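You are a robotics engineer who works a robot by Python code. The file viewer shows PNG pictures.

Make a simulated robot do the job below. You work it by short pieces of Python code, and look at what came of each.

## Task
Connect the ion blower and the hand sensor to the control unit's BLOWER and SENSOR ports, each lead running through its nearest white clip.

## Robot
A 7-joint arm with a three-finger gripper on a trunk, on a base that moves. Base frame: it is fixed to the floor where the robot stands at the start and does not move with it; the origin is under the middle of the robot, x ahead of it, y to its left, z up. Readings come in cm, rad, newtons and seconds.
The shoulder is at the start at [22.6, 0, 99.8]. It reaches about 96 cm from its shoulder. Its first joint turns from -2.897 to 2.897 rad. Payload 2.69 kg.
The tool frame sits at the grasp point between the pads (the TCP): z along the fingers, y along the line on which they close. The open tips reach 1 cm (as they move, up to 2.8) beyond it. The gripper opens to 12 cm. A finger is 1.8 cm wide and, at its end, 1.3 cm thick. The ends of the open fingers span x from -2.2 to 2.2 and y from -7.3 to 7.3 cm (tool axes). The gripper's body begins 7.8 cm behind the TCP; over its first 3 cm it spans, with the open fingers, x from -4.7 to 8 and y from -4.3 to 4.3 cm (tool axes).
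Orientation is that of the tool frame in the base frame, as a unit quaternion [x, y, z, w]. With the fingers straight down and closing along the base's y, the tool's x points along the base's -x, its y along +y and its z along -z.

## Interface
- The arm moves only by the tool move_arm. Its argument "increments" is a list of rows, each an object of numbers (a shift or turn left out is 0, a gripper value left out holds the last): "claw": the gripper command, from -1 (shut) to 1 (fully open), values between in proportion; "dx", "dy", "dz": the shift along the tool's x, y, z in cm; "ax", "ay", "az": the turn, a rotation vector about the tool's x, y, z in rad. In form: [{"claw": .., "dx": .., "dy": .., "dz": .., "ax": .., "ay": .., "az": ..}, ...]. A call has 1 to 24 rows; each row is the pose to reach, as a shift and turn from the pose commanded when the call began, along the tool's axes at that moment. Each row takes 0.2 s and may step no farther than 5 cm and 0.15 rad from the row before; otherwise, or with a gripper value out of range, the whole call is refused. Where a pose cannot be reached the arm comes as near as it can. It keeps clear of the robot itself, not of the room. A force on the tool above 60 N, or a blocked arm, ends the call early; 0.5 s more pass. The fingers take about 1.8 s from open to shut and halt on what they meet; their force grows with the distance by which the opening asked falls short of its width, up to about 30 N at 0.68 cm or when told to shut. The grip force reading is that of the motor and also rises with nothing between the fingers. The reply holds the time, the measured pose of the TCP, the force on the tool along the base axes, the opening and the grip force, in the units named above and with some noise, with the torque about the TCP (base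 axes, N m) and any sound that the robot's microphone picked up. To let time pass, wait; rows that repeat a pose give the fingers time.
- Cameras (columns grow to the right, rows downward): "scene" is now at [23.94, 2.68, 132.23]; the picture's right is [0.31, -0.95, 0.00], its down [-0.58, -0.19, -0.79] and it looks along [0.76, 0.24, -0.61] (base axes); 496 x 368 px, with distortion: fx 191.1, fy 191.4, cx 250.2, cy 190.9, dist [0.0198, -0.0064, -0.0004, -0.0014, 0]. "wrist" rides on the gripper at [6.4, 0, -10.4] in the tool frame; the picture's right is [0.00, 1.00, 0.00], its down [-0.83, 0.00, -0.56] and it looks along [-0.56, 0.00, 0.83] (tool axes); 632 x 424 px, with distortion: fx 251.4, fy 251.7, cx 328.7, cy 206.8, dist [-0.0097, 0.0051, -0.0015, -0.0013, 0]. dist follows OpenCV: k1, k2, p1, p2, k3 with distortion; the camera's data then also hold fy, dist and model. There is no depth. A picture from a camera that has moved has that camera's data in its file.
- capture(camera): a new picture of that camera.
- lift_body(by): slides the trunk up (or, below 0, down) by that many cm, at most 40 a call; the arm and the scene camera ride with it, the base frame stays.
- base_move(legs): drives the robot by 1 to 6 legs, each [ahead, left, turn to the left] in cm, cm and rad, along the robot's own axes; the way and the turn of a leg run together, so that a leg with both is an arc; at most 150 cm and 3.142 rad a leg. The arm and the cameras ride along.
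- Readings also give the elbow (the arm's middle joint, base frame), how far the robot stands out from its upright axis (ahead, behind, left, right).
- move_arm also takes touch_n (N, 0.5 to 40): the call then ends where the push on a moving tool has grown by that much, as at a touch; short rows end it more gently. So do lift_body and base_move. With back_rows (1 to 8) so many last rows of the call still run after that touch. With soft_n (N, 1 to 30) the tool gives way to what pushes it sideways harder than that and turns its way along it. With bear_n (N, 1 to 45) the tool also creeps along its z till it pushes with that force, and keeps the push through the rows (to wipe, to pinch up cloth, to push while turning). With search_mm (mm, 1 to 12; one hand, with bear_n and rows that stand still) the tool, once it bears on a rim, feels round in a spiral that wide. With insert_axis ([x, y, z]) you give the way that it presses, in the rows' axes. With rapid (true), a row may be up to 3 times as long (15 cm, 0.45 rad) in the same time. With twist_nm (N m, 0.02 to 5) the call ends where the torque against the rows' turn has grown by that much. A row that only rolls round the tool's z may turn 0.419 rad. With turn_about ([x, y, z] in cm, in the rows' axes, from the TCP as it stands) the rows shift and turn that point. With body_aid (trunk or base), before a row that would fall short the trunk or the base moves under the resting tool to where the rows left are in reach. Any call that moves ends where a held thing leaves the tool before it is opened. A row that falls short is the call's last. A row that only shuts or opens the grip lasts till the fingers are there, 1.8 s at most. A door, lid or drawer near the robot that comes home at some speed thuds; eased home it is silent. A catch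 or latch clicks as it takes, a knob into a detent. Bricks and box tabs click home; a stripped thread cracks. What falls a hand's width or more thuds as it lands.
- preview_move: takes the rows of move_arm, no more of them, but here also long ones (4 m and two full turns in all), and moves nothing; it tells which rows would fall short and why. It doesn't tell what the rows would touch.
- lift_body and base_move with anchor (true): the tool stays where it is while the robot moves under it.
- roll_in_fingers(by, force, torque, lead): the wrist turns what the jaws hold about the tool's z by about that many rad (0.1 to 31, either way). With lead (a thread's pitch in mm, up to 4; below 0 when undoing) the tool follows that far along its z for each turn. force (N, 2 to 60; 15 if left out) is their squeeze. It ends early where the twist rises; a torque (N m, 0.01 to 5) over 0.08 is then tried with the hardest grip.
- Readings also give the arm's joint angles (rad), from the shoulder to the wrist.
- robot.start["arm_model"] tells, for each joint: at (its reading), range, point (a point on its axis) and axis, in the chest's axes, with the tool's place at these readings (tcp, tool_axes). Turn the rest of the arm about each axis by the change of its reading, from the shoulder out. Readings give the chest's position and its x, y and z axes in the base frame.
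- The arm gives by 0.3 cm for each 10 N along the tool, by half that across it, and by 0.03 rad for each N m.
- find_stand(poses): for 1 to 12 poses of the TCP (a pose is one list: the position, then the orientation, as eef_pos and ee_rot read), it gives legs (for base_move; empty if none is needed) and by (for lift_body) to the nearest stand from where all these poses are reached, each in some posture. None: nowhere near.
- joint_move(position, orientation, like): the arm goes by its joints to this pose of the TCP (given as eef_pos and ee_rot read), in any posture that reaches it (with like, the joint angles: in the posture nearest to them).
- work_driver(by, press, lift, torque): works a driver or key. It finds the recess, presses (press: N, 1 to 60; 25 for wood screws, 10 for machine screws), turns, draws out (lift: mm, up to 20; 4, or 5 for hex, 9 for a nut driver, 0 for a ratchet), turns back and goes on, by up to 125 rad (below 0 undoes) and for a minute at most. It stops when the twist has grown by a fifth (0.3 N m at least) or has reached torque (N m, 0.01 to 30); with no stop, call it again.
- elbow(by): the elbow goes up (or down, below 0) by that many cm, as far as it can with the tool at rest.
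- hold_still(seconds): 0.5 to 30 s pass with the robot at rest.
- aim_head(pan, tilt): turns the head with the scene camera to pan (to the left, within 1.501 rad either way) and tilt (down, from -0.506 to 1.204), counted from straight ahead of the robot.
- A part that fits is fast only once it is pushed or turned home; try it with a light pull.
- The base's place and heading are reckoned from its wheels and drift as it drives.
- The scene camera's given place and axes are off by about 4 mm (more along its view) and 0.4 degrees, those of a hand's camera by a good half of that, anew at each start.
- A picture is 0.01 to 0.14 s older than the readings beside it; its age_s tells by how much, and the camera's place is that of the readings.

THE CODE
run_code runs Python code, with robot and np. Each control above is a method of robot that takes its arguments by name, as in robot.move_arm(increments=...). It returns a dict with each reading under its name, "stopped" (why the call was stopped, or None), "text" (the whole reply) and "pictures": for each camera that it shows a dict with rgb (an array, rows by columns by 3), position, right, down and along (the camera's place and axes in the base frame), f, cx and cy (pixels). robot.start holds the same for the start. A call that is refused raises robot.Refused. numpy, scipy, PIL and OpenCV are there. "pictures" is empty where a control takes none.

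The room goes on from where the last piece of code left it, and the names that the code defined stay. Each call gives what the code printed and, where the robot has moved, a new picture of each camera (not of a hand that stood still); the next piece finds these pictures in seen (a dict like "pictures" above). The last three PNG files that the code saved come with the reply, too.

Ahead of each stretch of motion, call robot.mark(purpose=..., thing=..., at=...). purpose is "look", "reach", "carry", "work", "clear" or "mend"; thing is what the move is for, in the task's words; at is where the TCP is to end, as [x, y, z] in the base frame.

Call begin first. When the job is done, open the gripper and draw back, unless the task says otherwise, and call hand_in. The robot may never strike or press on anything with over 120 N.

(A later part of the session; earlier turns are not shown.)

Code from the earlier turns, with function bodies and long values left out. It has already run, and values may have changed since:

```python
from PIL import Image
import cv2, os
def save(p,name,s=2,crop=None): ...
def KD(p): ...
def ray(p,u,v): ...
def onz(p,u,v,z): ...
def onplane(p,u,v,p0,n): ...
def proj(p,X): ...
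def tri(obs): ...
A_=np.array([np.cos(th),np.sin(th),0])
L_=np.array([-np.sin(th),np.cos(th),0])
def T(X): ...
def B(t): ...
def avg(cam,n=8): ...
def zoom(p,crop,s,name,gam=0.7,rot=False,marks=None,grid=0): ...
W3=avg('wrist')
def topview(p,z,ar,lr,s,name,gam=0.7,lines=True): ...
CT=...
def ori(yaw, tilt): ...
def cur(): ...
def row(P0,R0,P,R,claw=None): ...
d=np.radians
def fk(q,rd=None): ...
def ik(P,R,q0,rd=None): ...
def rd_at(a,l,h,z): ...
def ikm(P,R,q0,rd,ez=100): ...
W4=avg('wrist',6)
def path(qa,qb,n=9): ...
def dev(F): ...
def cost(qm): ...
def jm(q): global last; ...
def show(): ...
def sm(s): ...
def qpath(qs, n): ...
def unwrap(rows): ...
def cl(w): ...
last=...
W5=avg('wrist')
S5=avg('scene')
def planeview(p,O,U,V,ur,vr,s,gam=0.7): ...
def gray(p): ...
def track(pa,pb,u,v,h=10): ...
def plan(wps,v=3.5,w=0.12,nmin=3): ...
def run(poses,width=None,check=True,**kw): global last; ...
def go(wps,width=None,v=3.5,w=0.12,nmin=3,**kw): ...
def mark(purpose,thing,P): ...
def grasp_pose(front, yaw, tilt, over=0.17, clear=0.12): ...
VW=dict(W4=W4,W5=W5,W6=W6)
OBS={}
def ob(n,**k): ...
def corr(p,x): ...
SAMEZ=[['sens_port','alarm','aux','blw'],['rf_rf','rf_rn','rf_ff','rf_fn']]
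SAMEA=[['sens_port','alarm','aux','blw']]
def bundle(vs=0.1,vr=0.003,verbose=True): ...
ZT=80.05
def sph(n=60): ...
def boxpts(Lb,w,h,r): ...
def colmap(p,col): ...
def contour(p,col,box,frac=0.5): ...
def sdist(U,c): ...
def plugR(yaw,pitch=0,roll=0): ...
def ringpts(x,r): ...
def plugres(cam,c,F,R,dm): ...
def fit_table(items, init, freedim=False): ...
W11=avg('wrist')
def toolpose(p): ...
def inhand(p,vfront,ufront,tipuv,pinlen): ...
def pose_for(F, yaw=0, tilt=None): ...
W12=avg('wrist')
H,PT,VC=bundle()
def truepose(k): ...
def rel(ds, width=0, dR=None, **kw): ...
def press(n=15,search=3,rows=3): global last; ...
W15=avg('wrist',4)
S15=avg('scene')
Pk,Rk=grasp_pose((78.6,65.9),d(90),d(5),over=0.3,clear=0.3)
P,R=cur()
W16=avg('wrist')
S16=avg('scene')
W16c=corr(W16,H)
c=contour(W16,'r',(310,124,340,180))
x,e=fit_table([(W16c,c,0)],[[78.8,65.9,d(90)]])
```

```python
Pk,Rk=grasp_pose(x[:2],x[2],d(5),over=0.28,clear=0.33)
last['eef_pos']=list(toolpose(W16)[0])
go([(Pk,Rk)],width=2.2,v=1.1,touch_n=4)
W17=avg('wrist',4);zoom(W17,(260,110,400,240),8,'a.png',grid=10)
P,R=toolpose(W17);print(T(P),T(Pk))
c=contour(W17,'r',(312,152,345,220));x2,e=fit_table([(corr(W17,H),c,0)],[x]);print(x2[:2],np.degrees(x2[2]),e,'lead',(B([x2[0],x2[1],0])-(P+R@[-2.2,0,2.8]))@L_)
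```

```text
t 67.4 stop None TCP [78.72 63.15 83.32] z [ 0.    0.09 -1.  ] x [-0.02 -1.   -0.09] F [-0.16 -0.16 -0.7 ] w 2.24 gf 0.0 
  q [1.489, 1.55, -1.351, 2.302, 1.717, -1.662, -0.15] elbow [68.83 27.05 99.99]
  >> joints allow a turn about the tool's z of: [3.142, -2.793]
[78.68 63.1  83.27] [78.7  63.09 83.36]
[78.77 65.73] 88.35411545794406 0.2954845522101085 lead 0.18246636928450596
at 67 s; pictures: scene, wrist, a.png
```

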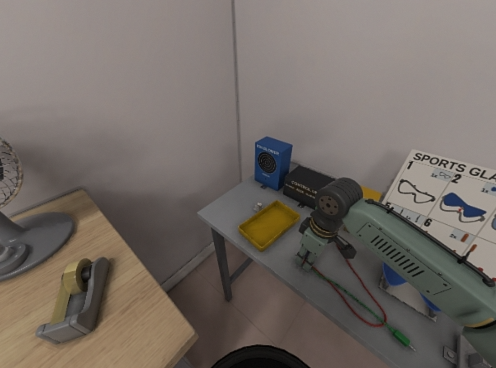

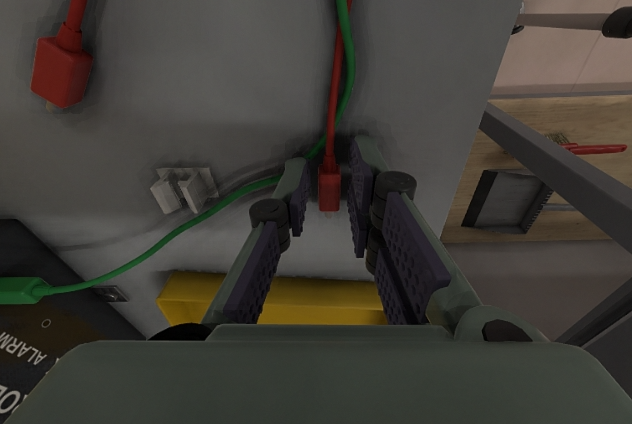

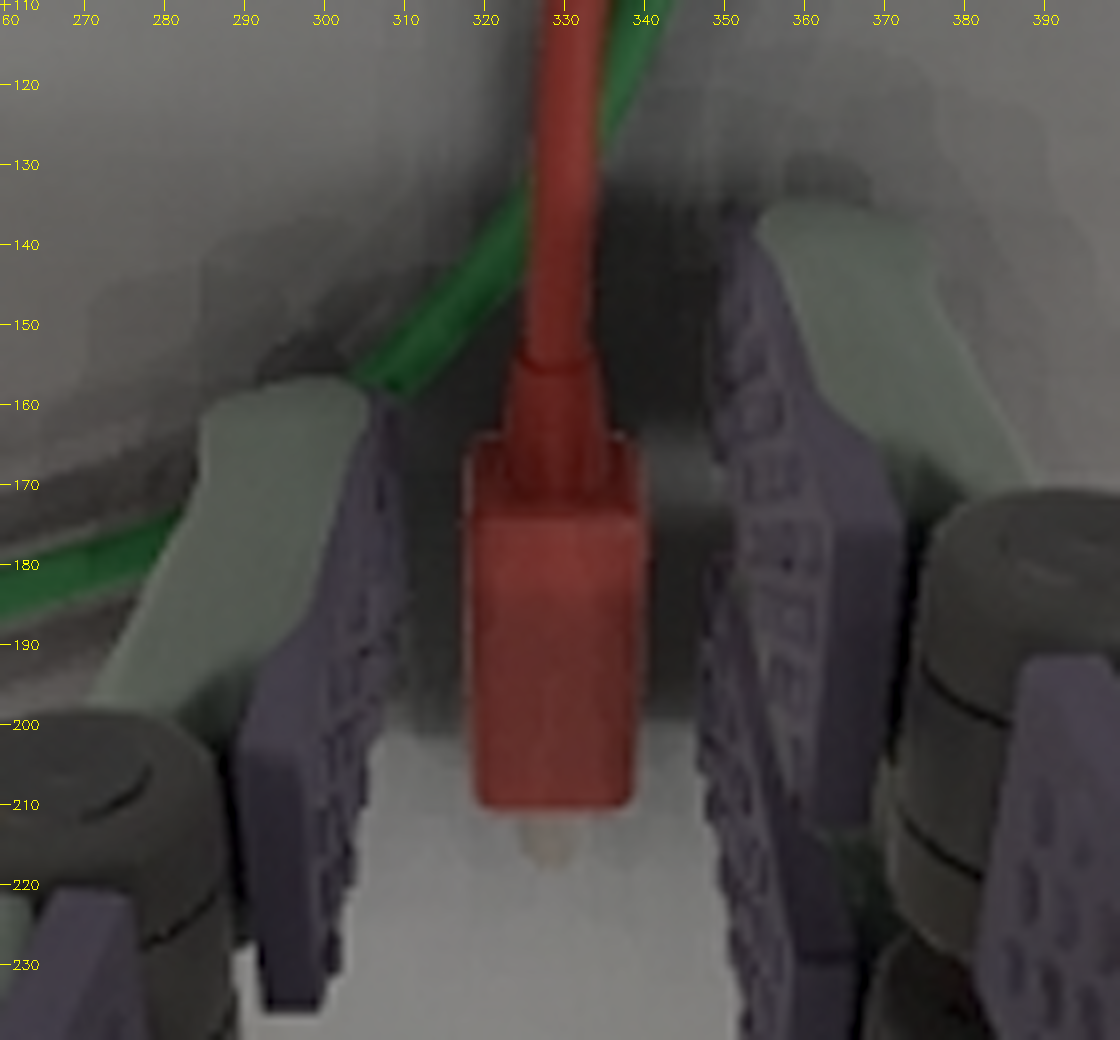

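```python
run([cur()]*2,width=0)
W18=avg('wrist');zoom(W18,(290,130,370,235),12,'a.png',grid=5)
def inhand2(p,col,x0,box=(314,150,343,220)):
    c=contour(p,col,box);x,e=fit_table([(corr(p,H),c,0)],[x0]);P,R=toolpose(p)
    F=B([x[0],x[1],ZT+.6]);f=plugR(x[2])[:,0]
    print('fit',x[:2],np.degrees(x[2]),e,'front',R.T@(F-P),'dir',R.T@f,'lead',(F-(P+R@[-2.2,0,2.8]))@f)
    return R.T@(F-P),R.T@f
print('green before');_=inhand2(W11,'g',[81.4,36.4,d(-74)])
Fh,fh=inhand2(W18,'r',x2)
```

```text
t 68.3 stop None TCP [78.72 63.15 83.32] z [ 0.    0.09 -1.  ] x [-0.02 -1.   -0.09] F [-0.16  0.16 -0.1 ] w 1.3 gf 30.4 
  q [1.489, 1.55, -1.351, 2.302, 1.717, -1.662, -0.15] elbow [68.83 27.05 99.99]
  >> mean force: [0.06, 0.18, -0.03]
  >> joints allow a turn about the tool's z of: [3.142, -2.793]
green before
fit [81.43 36.34] -74.69459312697936 0.3472987786092172 front [-2.25 -0.04  2.73] dir [-1.   -0.01  0.09] lead 0.048433398343855176
fit [78.78 65.8 ] 87.67110265368336 0.3843501685377752 front [-2.45 -0.03  2.86] dir [-1.   -0.01  0.09] lead 0.2574324807349409
at 68 s; pictures: scene, wrist, a.png
```

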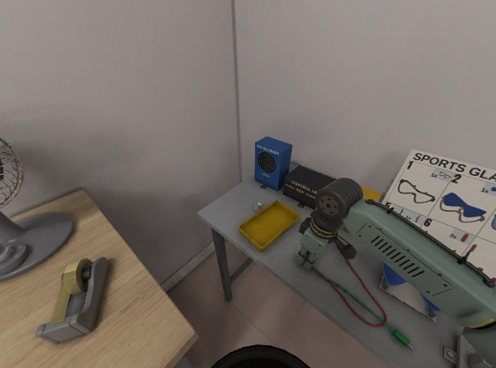

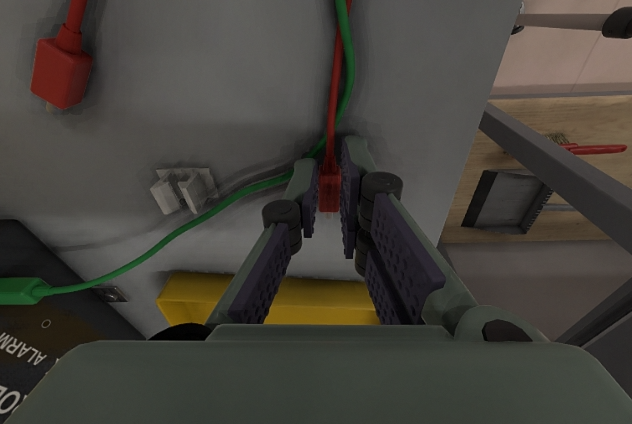

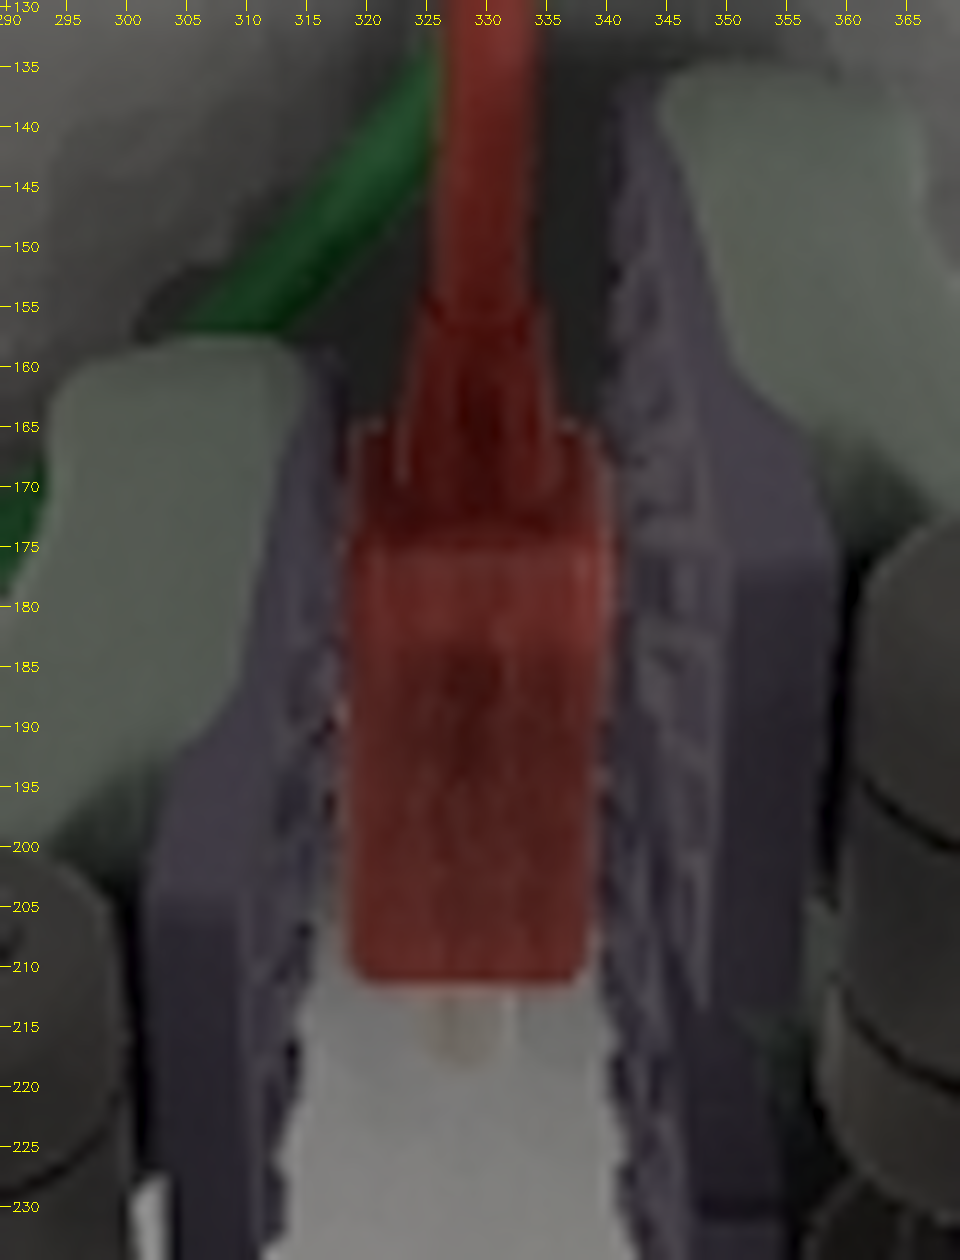

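```python
W12c=corr(W12,H+VC['W12']);print('blower right edge',T(onz(W12c,563,203.5,ZT)))
fh=np.array([fh[0],0,fh[2]]);fh/=np.linalg.norm(fh)
sock=PT['blw']
Pi,Ri=pose_for(sock-A_*(1.0+0.9));print(T(Pi),T(Ri[:,2]))
mark("carry","red lead's plug to the BLOWER port",pose_for(sock)[0])
P,R=cur()
go([(P+B([0,-0.6,4]),R),(B([83,61,95]),ori(d(68),d(5))),(B([88,70,99]),ori(d(42),d(5))),(B([91.5,80,95]),ori(d(14),d(5))),(Pi+B([-1.2,0,2.3]),ori(d(2),d(5))),(Pi,Ri)],width=0,v=2.4,w=0.11)
W19=avg('wrist');zoom(W19,(130,150,560,320),3.6,'a.png',grid=10)
S19=avg('scene');topview(S19,80.4,(66,102),(30,100),21,'b.png')
```

```text
blower right edge [100.56  88.41  80.05]
[95.79 82.88 86.49] [ 0.09  0.   -1.  ]
t 73.2 stop None TCP [95.7  82.8  86.38] z [ 0.09 -0.01 -1.  ] x [-1.   -0.   -0.09] F [0.8  0.78 0.  ] w 1.3 gf 30.1 
  q [0.775, 1.817, -1.585, 1.464, 1.728, -1.562, 1.26] elbow [ 78.89  50.06 108.44]
  >> joints allow a turn about the tool's z of: [1.745, -4.189]
at 73 s; pictures: scene, wrist, a.png, b.png
```

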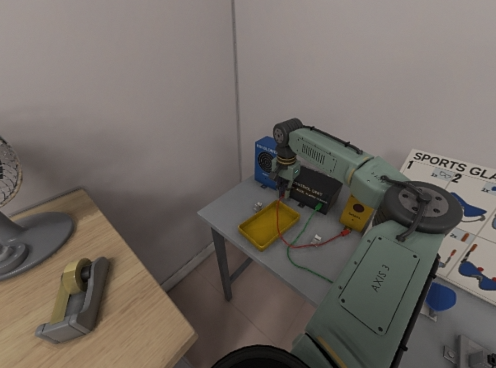

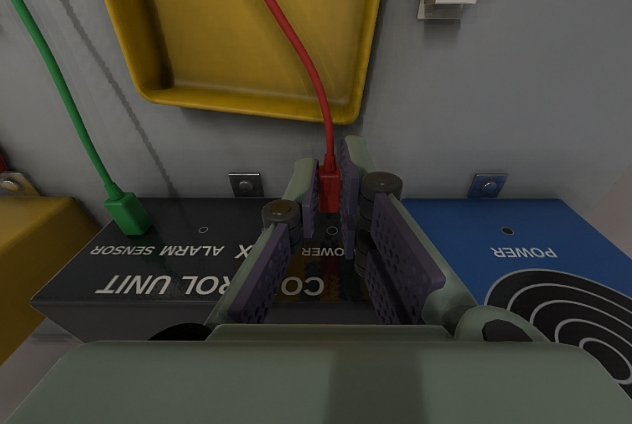

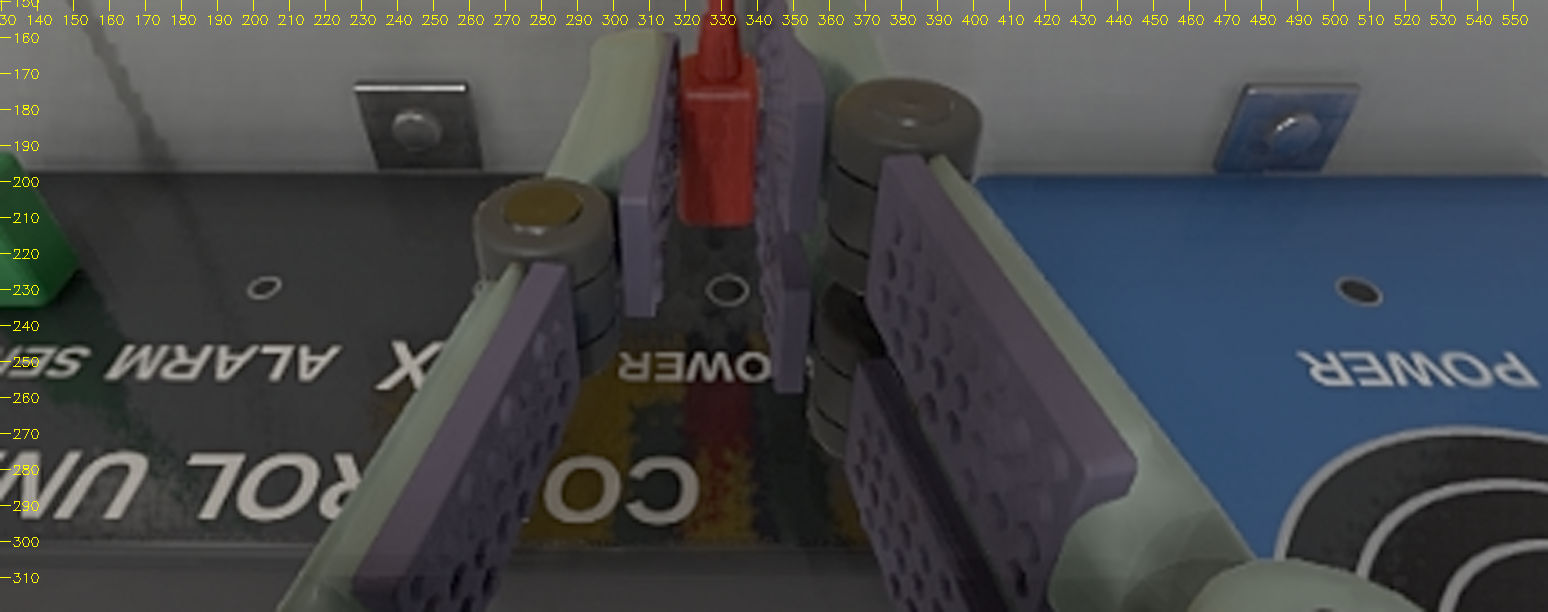

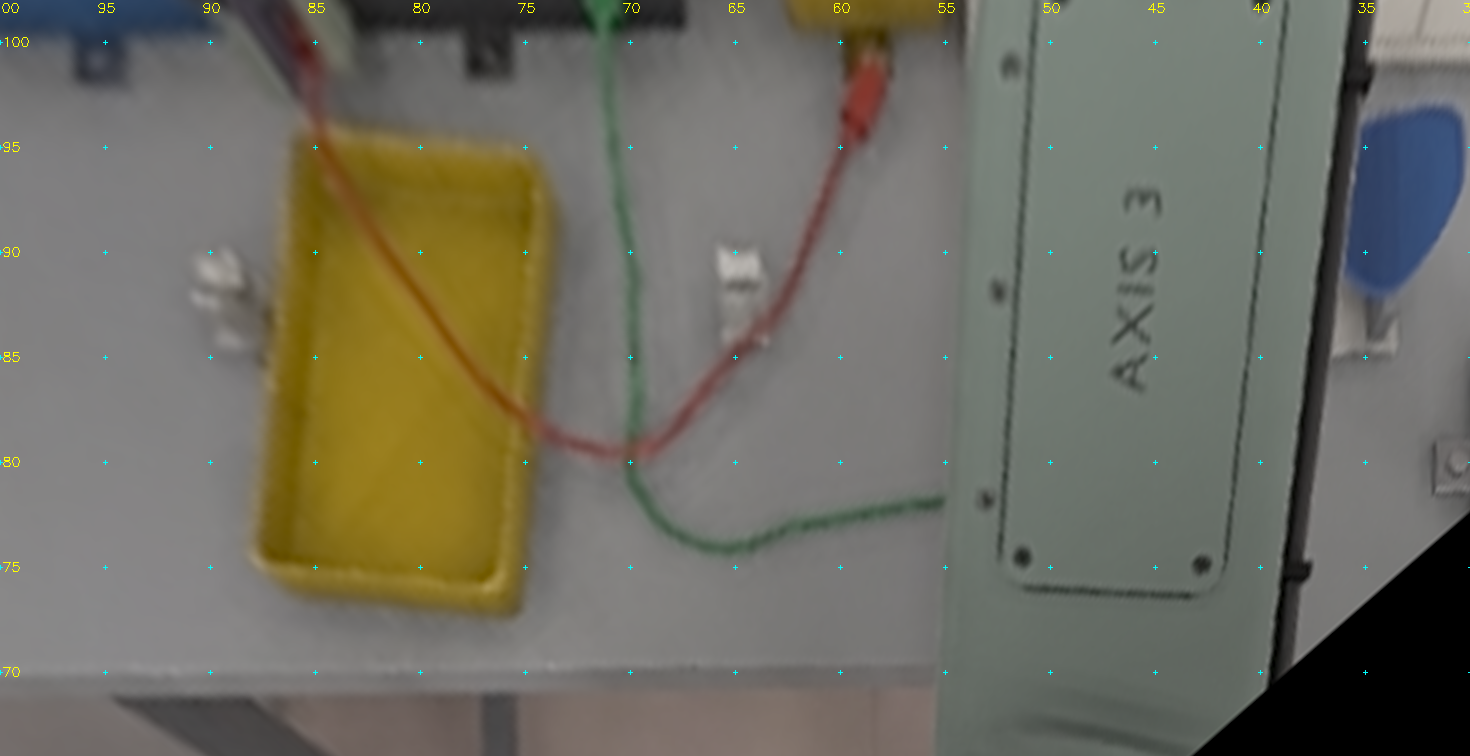

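```python
zoom(W19,(305,195,355,245),20,'a.png',grid=5,gam=0.5)
zoom(W19,(185,165,275,240),14,'b.png',grid=10)
zoom(W19,(460,165,570,240),13,'c.png',grid=10)
```

```text
at 73 s; pictures: a.png, b.png, c.png
```

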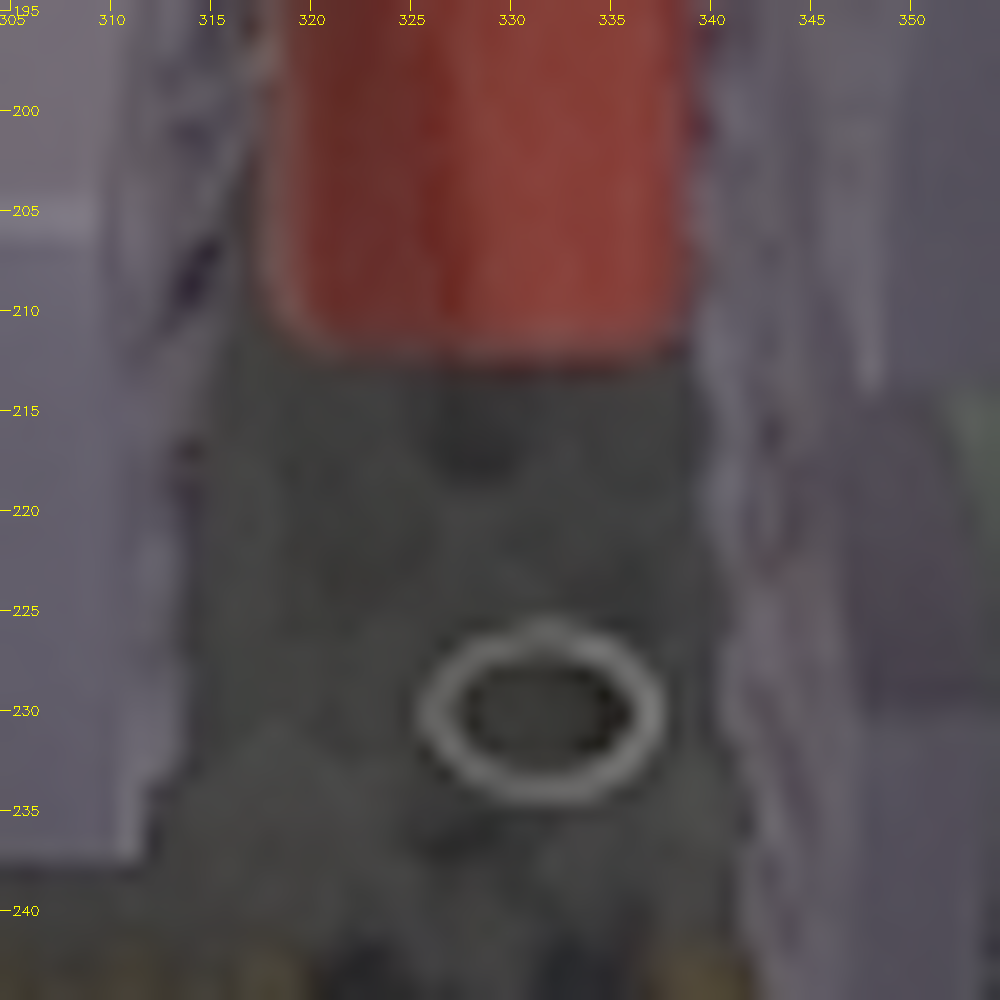

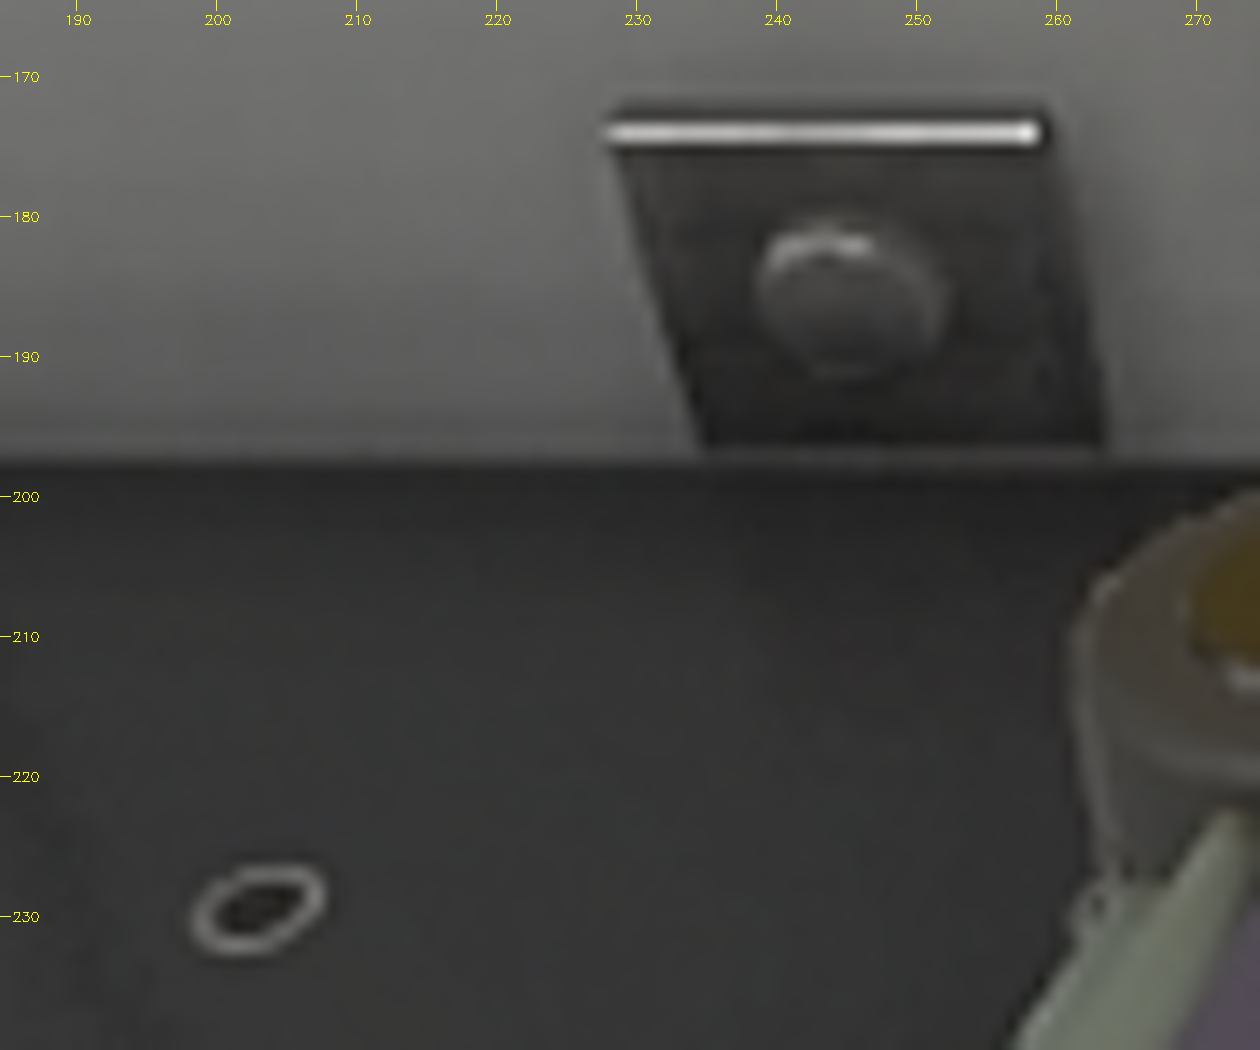

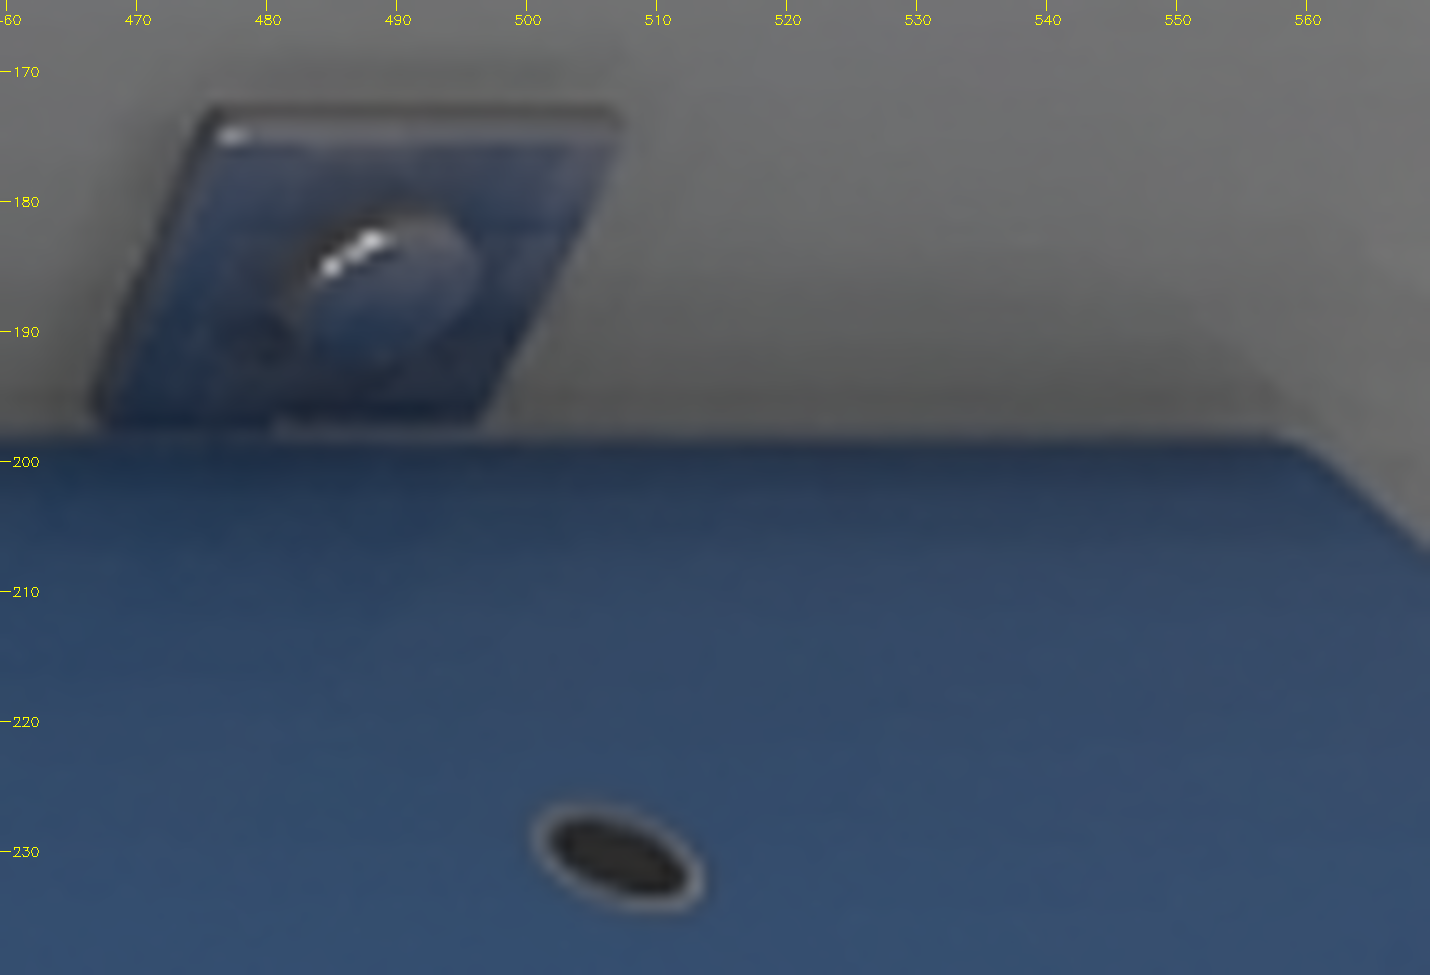

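```python
VW['W19']=W19
ob('blw',W19=(331.55,230.15));ob('alarm',W19=(203.0,229.5));ob('ctab1',W19=(227.6,173.8));ob('ctab2',W19=(259,173.8));ob('cu_tr',W19=(31,301))
ob('power',W19=(507.0,230.4),W4=track(W3,W4,355.8,291.3));SAMEZ[0].append('power');SAMEA[0].append('power')
OBS['cu_tr'].pop('W19');OBS['cu_tr'].pop('W12')
H,PT,VC=bundle();CC=corr(CT,H)
Fh,fh=inhand2(W18,'r',x2);fh=np.array([fh[0],0,fh[2]]);fh/=np.linalg.norm(fh)
def offset(k,name,pin):
    Pt,Rt=truepose(k);tip=Pt+Rt@(Fh+pin*fh);o=T(PT[name]-tip)
    print('true',T(Pt),'read',T(toolpose(VW[k])[0]),'tip',T(tip),'dir',T(Rt@fh),'offset',o,'tip px',proj(CC,Fh+pin*fh));return o
o=offset('W19','blw',1.0)
```

```text
rms 0.5821965654145839 h [-0.02 -0.09 -0.15] [-0.11 -0.14  0.06] sd [0.04 0.05 0.08] [0.12 0.14 0.1 ] dz [-0.13 -0.01] table 79.95416777170799
  W4 [ 0.01  0.02 -0.01] [0.01 0.2  0.01]
  W5 [0.02 0.02 0.01] [-0.11 -0.06  0.07]
  W6 [ 0.    0.14 -0.07] [-0.08 -0.05 -0.24]
  W7 [-0.04  0.02  0.06] [-0.01 -0.03  0.09]
  W12 [-0.04 -0.04 -0.11] [ 0.03 -0.11  0.15]
  W19 [-0.09  0.03  0.04] [-0.01 -0.14  0.13]
  sens_port [100.42  69.64  83.86] [0.09 0.06 0.09]
  alarm [100.42  74.02  83.86] [0.09 0.07 0.09]
  aux [100.4   78.45  83.85] [0.1  0.07 0.1 ]
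  blw [100.4   82.85  83.85] [0.1  0.08 0.1 ]
  cu_br [100.61  66.94  80.01] [0.11 0.07 0.11]
  cu_bl [100.59  85.61  80.03] [0.13 0.11 0.12]
  cu_tr [100.48  66.86  89.34] [0.13 0.07 0.12]
  rf_rf [82.92 61.43 81.07] [0.06 0.06 0.11]
  rf_ff [83.3  64.14 81.08] [0.06 0.07 0.11]
  rf_fn [82.07 64.29 81.08] [0.06 0.07 0.11]
  rf_rn [81.7  61.59 81.07] [0.06 0.06 0.11]
  cb_nr [85.84 63.05 80.07] [0.07 0.07 0.12]
  cb_nl [85.81 65.26 80.08] [0.07 0.07 0.12]
  lipn_l [86.59 65.16 81.81] [0.08 0.07 0.14]
  lipf_l [88.47 65.1  81.92] [0.08 0.07 0.14]
  tab1 [98.3  57.09 80.06] [0.08 0.07 0.1 ]
  tab2 [98.34 59.44 80.08] [0.08 0.07 0.1 ]
  sens_bl [100.64  61.88  80.01] [0.09 0.07 0.1 ]
  cb_fr [89.08 63.1  80.12] [0.08 0.07 0.12]
  signal [100.43  58.27  83.85] [0.08 0.08 0.09]
  ctab1 [98.27 75.04 80.05] [0.09 0.07 0.1 ]
  ctab2 [98.3  77.41 80.07] [0.09 0.07 0.1 ]
  power [100.37  94.83  83.85] [0.12 0.13 0.1 ]
fit [78.78 65.81] 87.59654413045419 0.3837864727116282 front [-2.46 -0.03  2.86] dir [-1.   -0.02  0.09] lead 0.2600343561567456
true [95.77 82.71 86.29] read [95.72 82.83 86.3 ] tip [99.48 82.63 83.68] dir [ 1. -0.  0.] offset [0.92 0.22 0.17] tip px [[328.41 218.48]]
at 73 s; pictures: none, as the robot has not moved
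```

```python
mark("work","red lead's plug into the BLOWER port",pose_for(PT['blw'])[0])
dl,dz=0.22,0.21
rel([(0.15,dl*.5,dz*.5),(0.35,dl,dz),(0.55,dl,dz)]+[(a,dl,dz) for a in np.arange(0.7,2.35,0.15)],touch_n=9)
W20=avg('wrist');zoom(W20,(305,195,355,245),18,'a.png',grid=5,gam=0.5);print(T(toolpose(W20)[0]))
```

```text
t 76.0 stop stopped in row 12: the force on the tool changed by as much as was asked; the commanded pose now lies on the row's line, as far along as the tool got TCP [97.11 83.1  86.63] z [ 0.09 -0.   -1.  ] x [-1.   -0.   -0.09] F [-1.27 -0.62  1.3 ] w 1.3 gf 29.3 
  q [0.75, 1.806, -1.581, 1.396, 1.719, -1.576, 1.218] elbow [ 79.78  50.66 108.1 ]
  >> joints allow a turn about the tool's z of: [1.92, -4.189]
  >> stopped in row 12: the force on the tool changed by as much as was asked; the commanded pose now lies on the row's line, as far along as the tool got
[97.09 83.04 86.54]
at 76 s; pictures: scene, wrist, a.png
```

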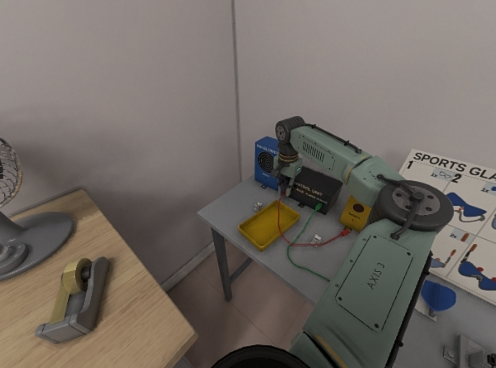

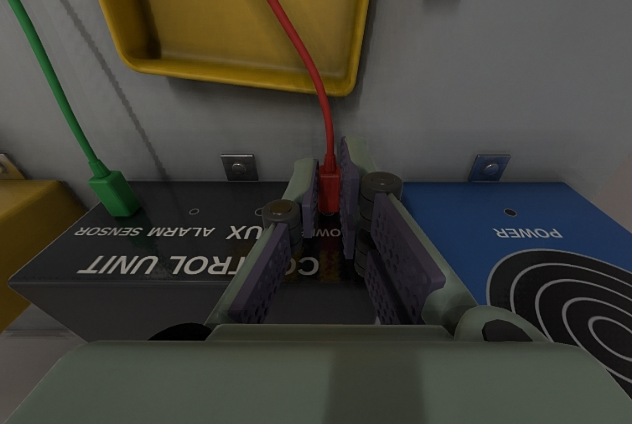

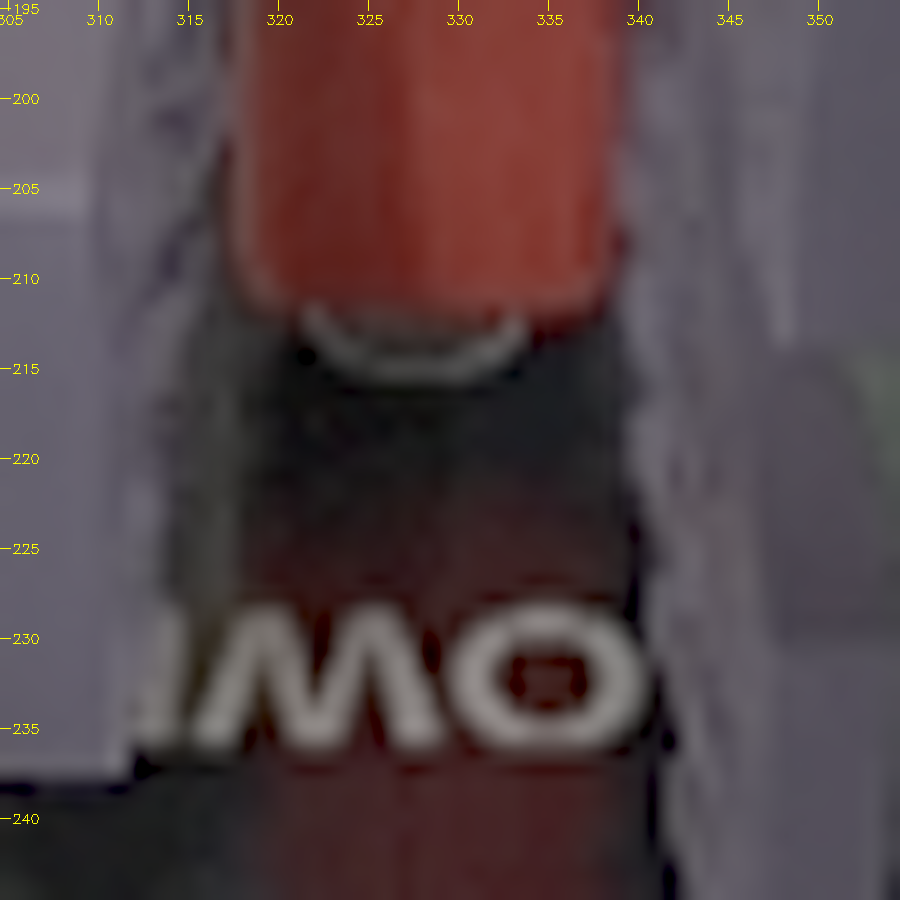

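```python
rel([(a,0,0) for a in np.arange(0.15,1.5,0.12)],touch_n=20)
W20=avg('wrist');zoom(W20,(305,195,355,245),18,'a.png',grid=5,gam=0.5);print(T(toolpose(W20)[0]))
```

```text
t 78.9 stop stopped in row 12: the force on the tool changed by as much as was asked; the commanded pose now lies on the row's line, as far along as the tool got TCP [97.55 82.99 86.56] z [ 0.08 -0.01 -1.  ] x [-1.   -0.   -0.08] F [-3.37 -1.61  2.4 ] w 1.3 gf 29.6 
  q [0.738, 1.799, -1.58, 1.365, 1.719, -1.59, 1.197] elbow [ 79.48  51.17 108.  ]
  >> joints allow a turn about the tool's z of: [1.745, -4.189]
  >> heard: snap
  >> stopped in row 12: the force on the tool changed by as much as was asked; the commanded pose now lies on the row's line, as far along as the tool got
[97.5  83.07 86.66]
at 79 s; pictures: scene, wrist, a.png
```

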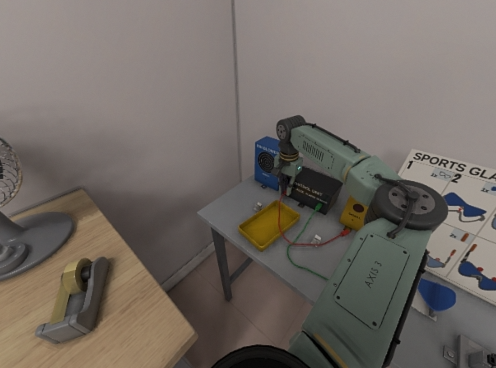

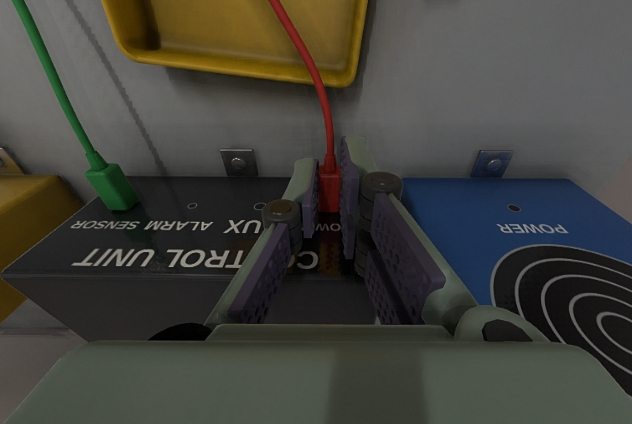

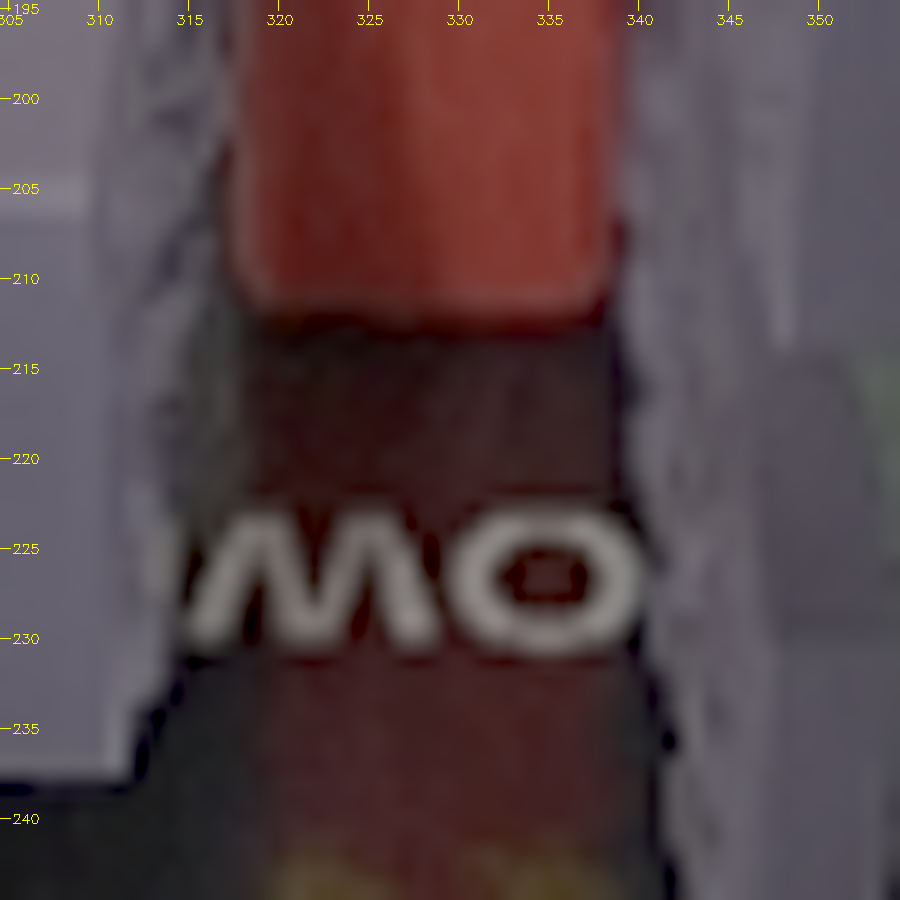

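```python
rel([(-0.08,0,0),(-0.16,0,0),(-0.22,0,0)]+[(-0.27,0,0)]*3)
W21=avg('wrist',4);zoom(W21,(305,195,355,245),12,'a.png',grid=5,gam=0.5)
S21=avg('scene');zoom(S21,(290,200,380,270),12,'b.png',grid=10)
```

```text
t 80.1 stop None TCP [97.53 82.97 86.53] z [ 0.09 -0.   -1.  ] x [-1.   -0.   -0.09] F [-0.07 -0.76  1.9 ] w 1.3 gf 30.0 
  q [0.745, 1.799, -1.576, 1.379, 1.712, -1.581, 1.204] elbow [ 79.65  50.64 107.6 ]
  >> mean force: [0.14, -0.37, 1.97]
  >> joints allow a turn about the tool's z of: [1.745, -4.189]
at 80 s; pictures: scene, wrist, a.png, b.png
```

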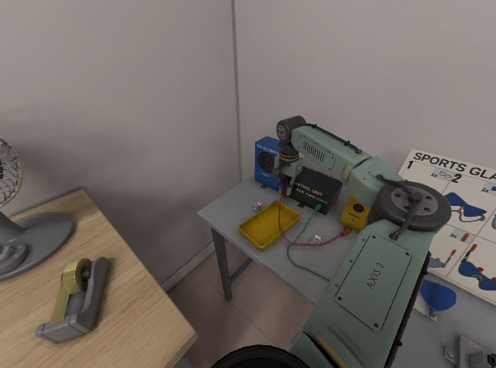

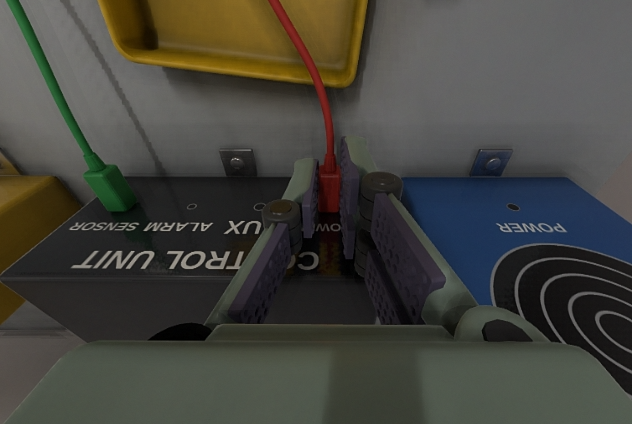

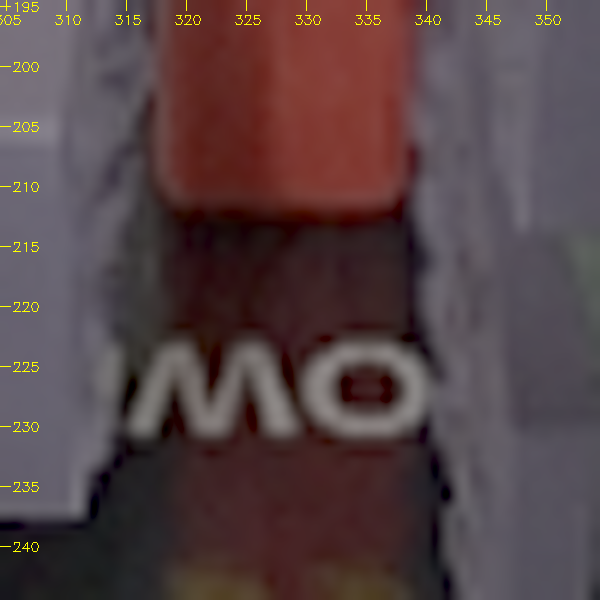

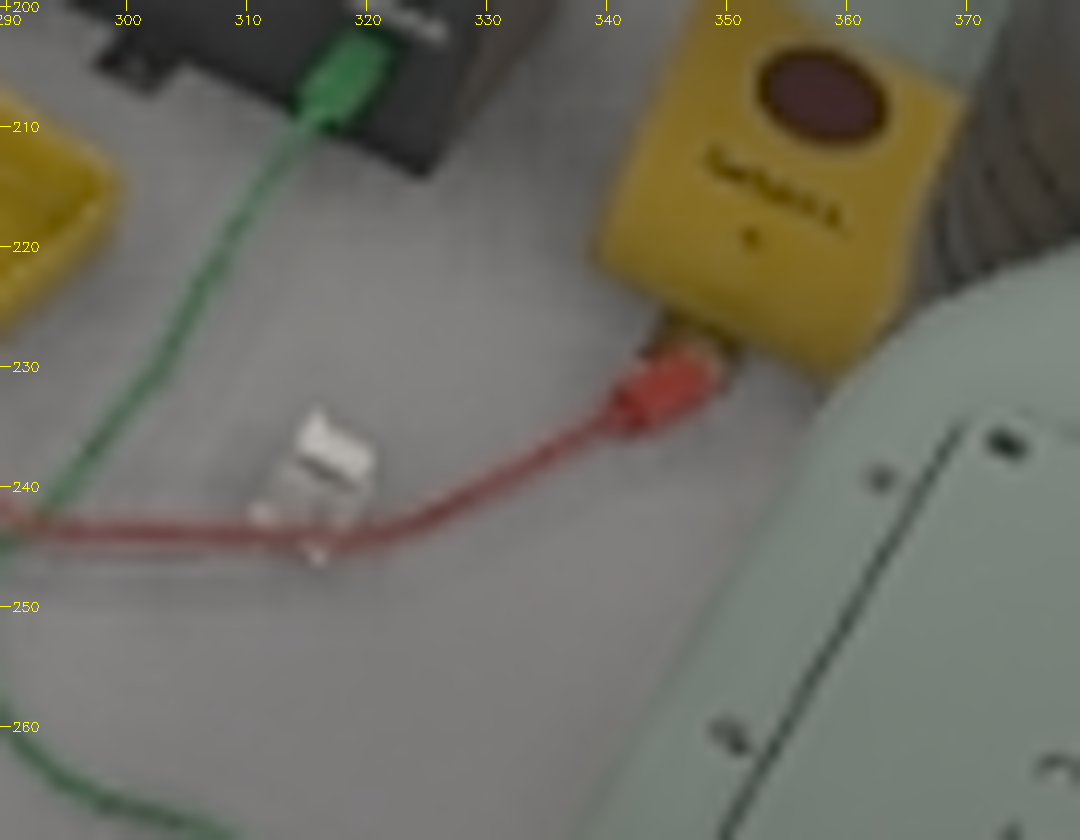

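```python
rel([(-0.1,0,0)]+[(-0.2,0,0)]*3)
W21=avg('wrist',4);zoom(W21,(305,195,355,245),10,'a.png',grid=5,gam=0.5)
ims=[]
for Sx,Wx in((S16,W16),(S5,W5)):
    P,R=toolpose(Wx);ims.append(planeview(Sx,P,R[:,0],R[:,2],(-10,11),(-24,5),34))
    im=ims[-1];cv2.line(im,(int((10-4.7)*34),0),(int((10-4.7)*34),im.shape[0]),(255,0,255),1);cv2.line(im,(0,int((24-7.8)*34)),(im.shape[1],int((24-7.8)*34)),(255,0,255),1);cv2.drawMarker(im,(340,24*34),(255,0,0),0,20,2)
Image.fromarray(np.hstack(ims)).save('b.png')
```

```text
t 81.0 stop None TCP [97.4  83.02 86.63] z [ 0.1 -0.  -1. ] x [-1.  -0.  -0.1] F [6.54 2.53 1.4 ] w 1.3 gf 29.7 
  q [0.752, 1.801, -1.574, 1.395, 1.703, -1.574, 1.213] elbow [ 79.61  50.4  108.13]
  >> mean force: [7.12, -1.1, 0.16]
  >> joints allow a turn about the tool's z of: [1.92, -4.189]
at 81 s; pictures: scene, wrist, a.png, b.png
```

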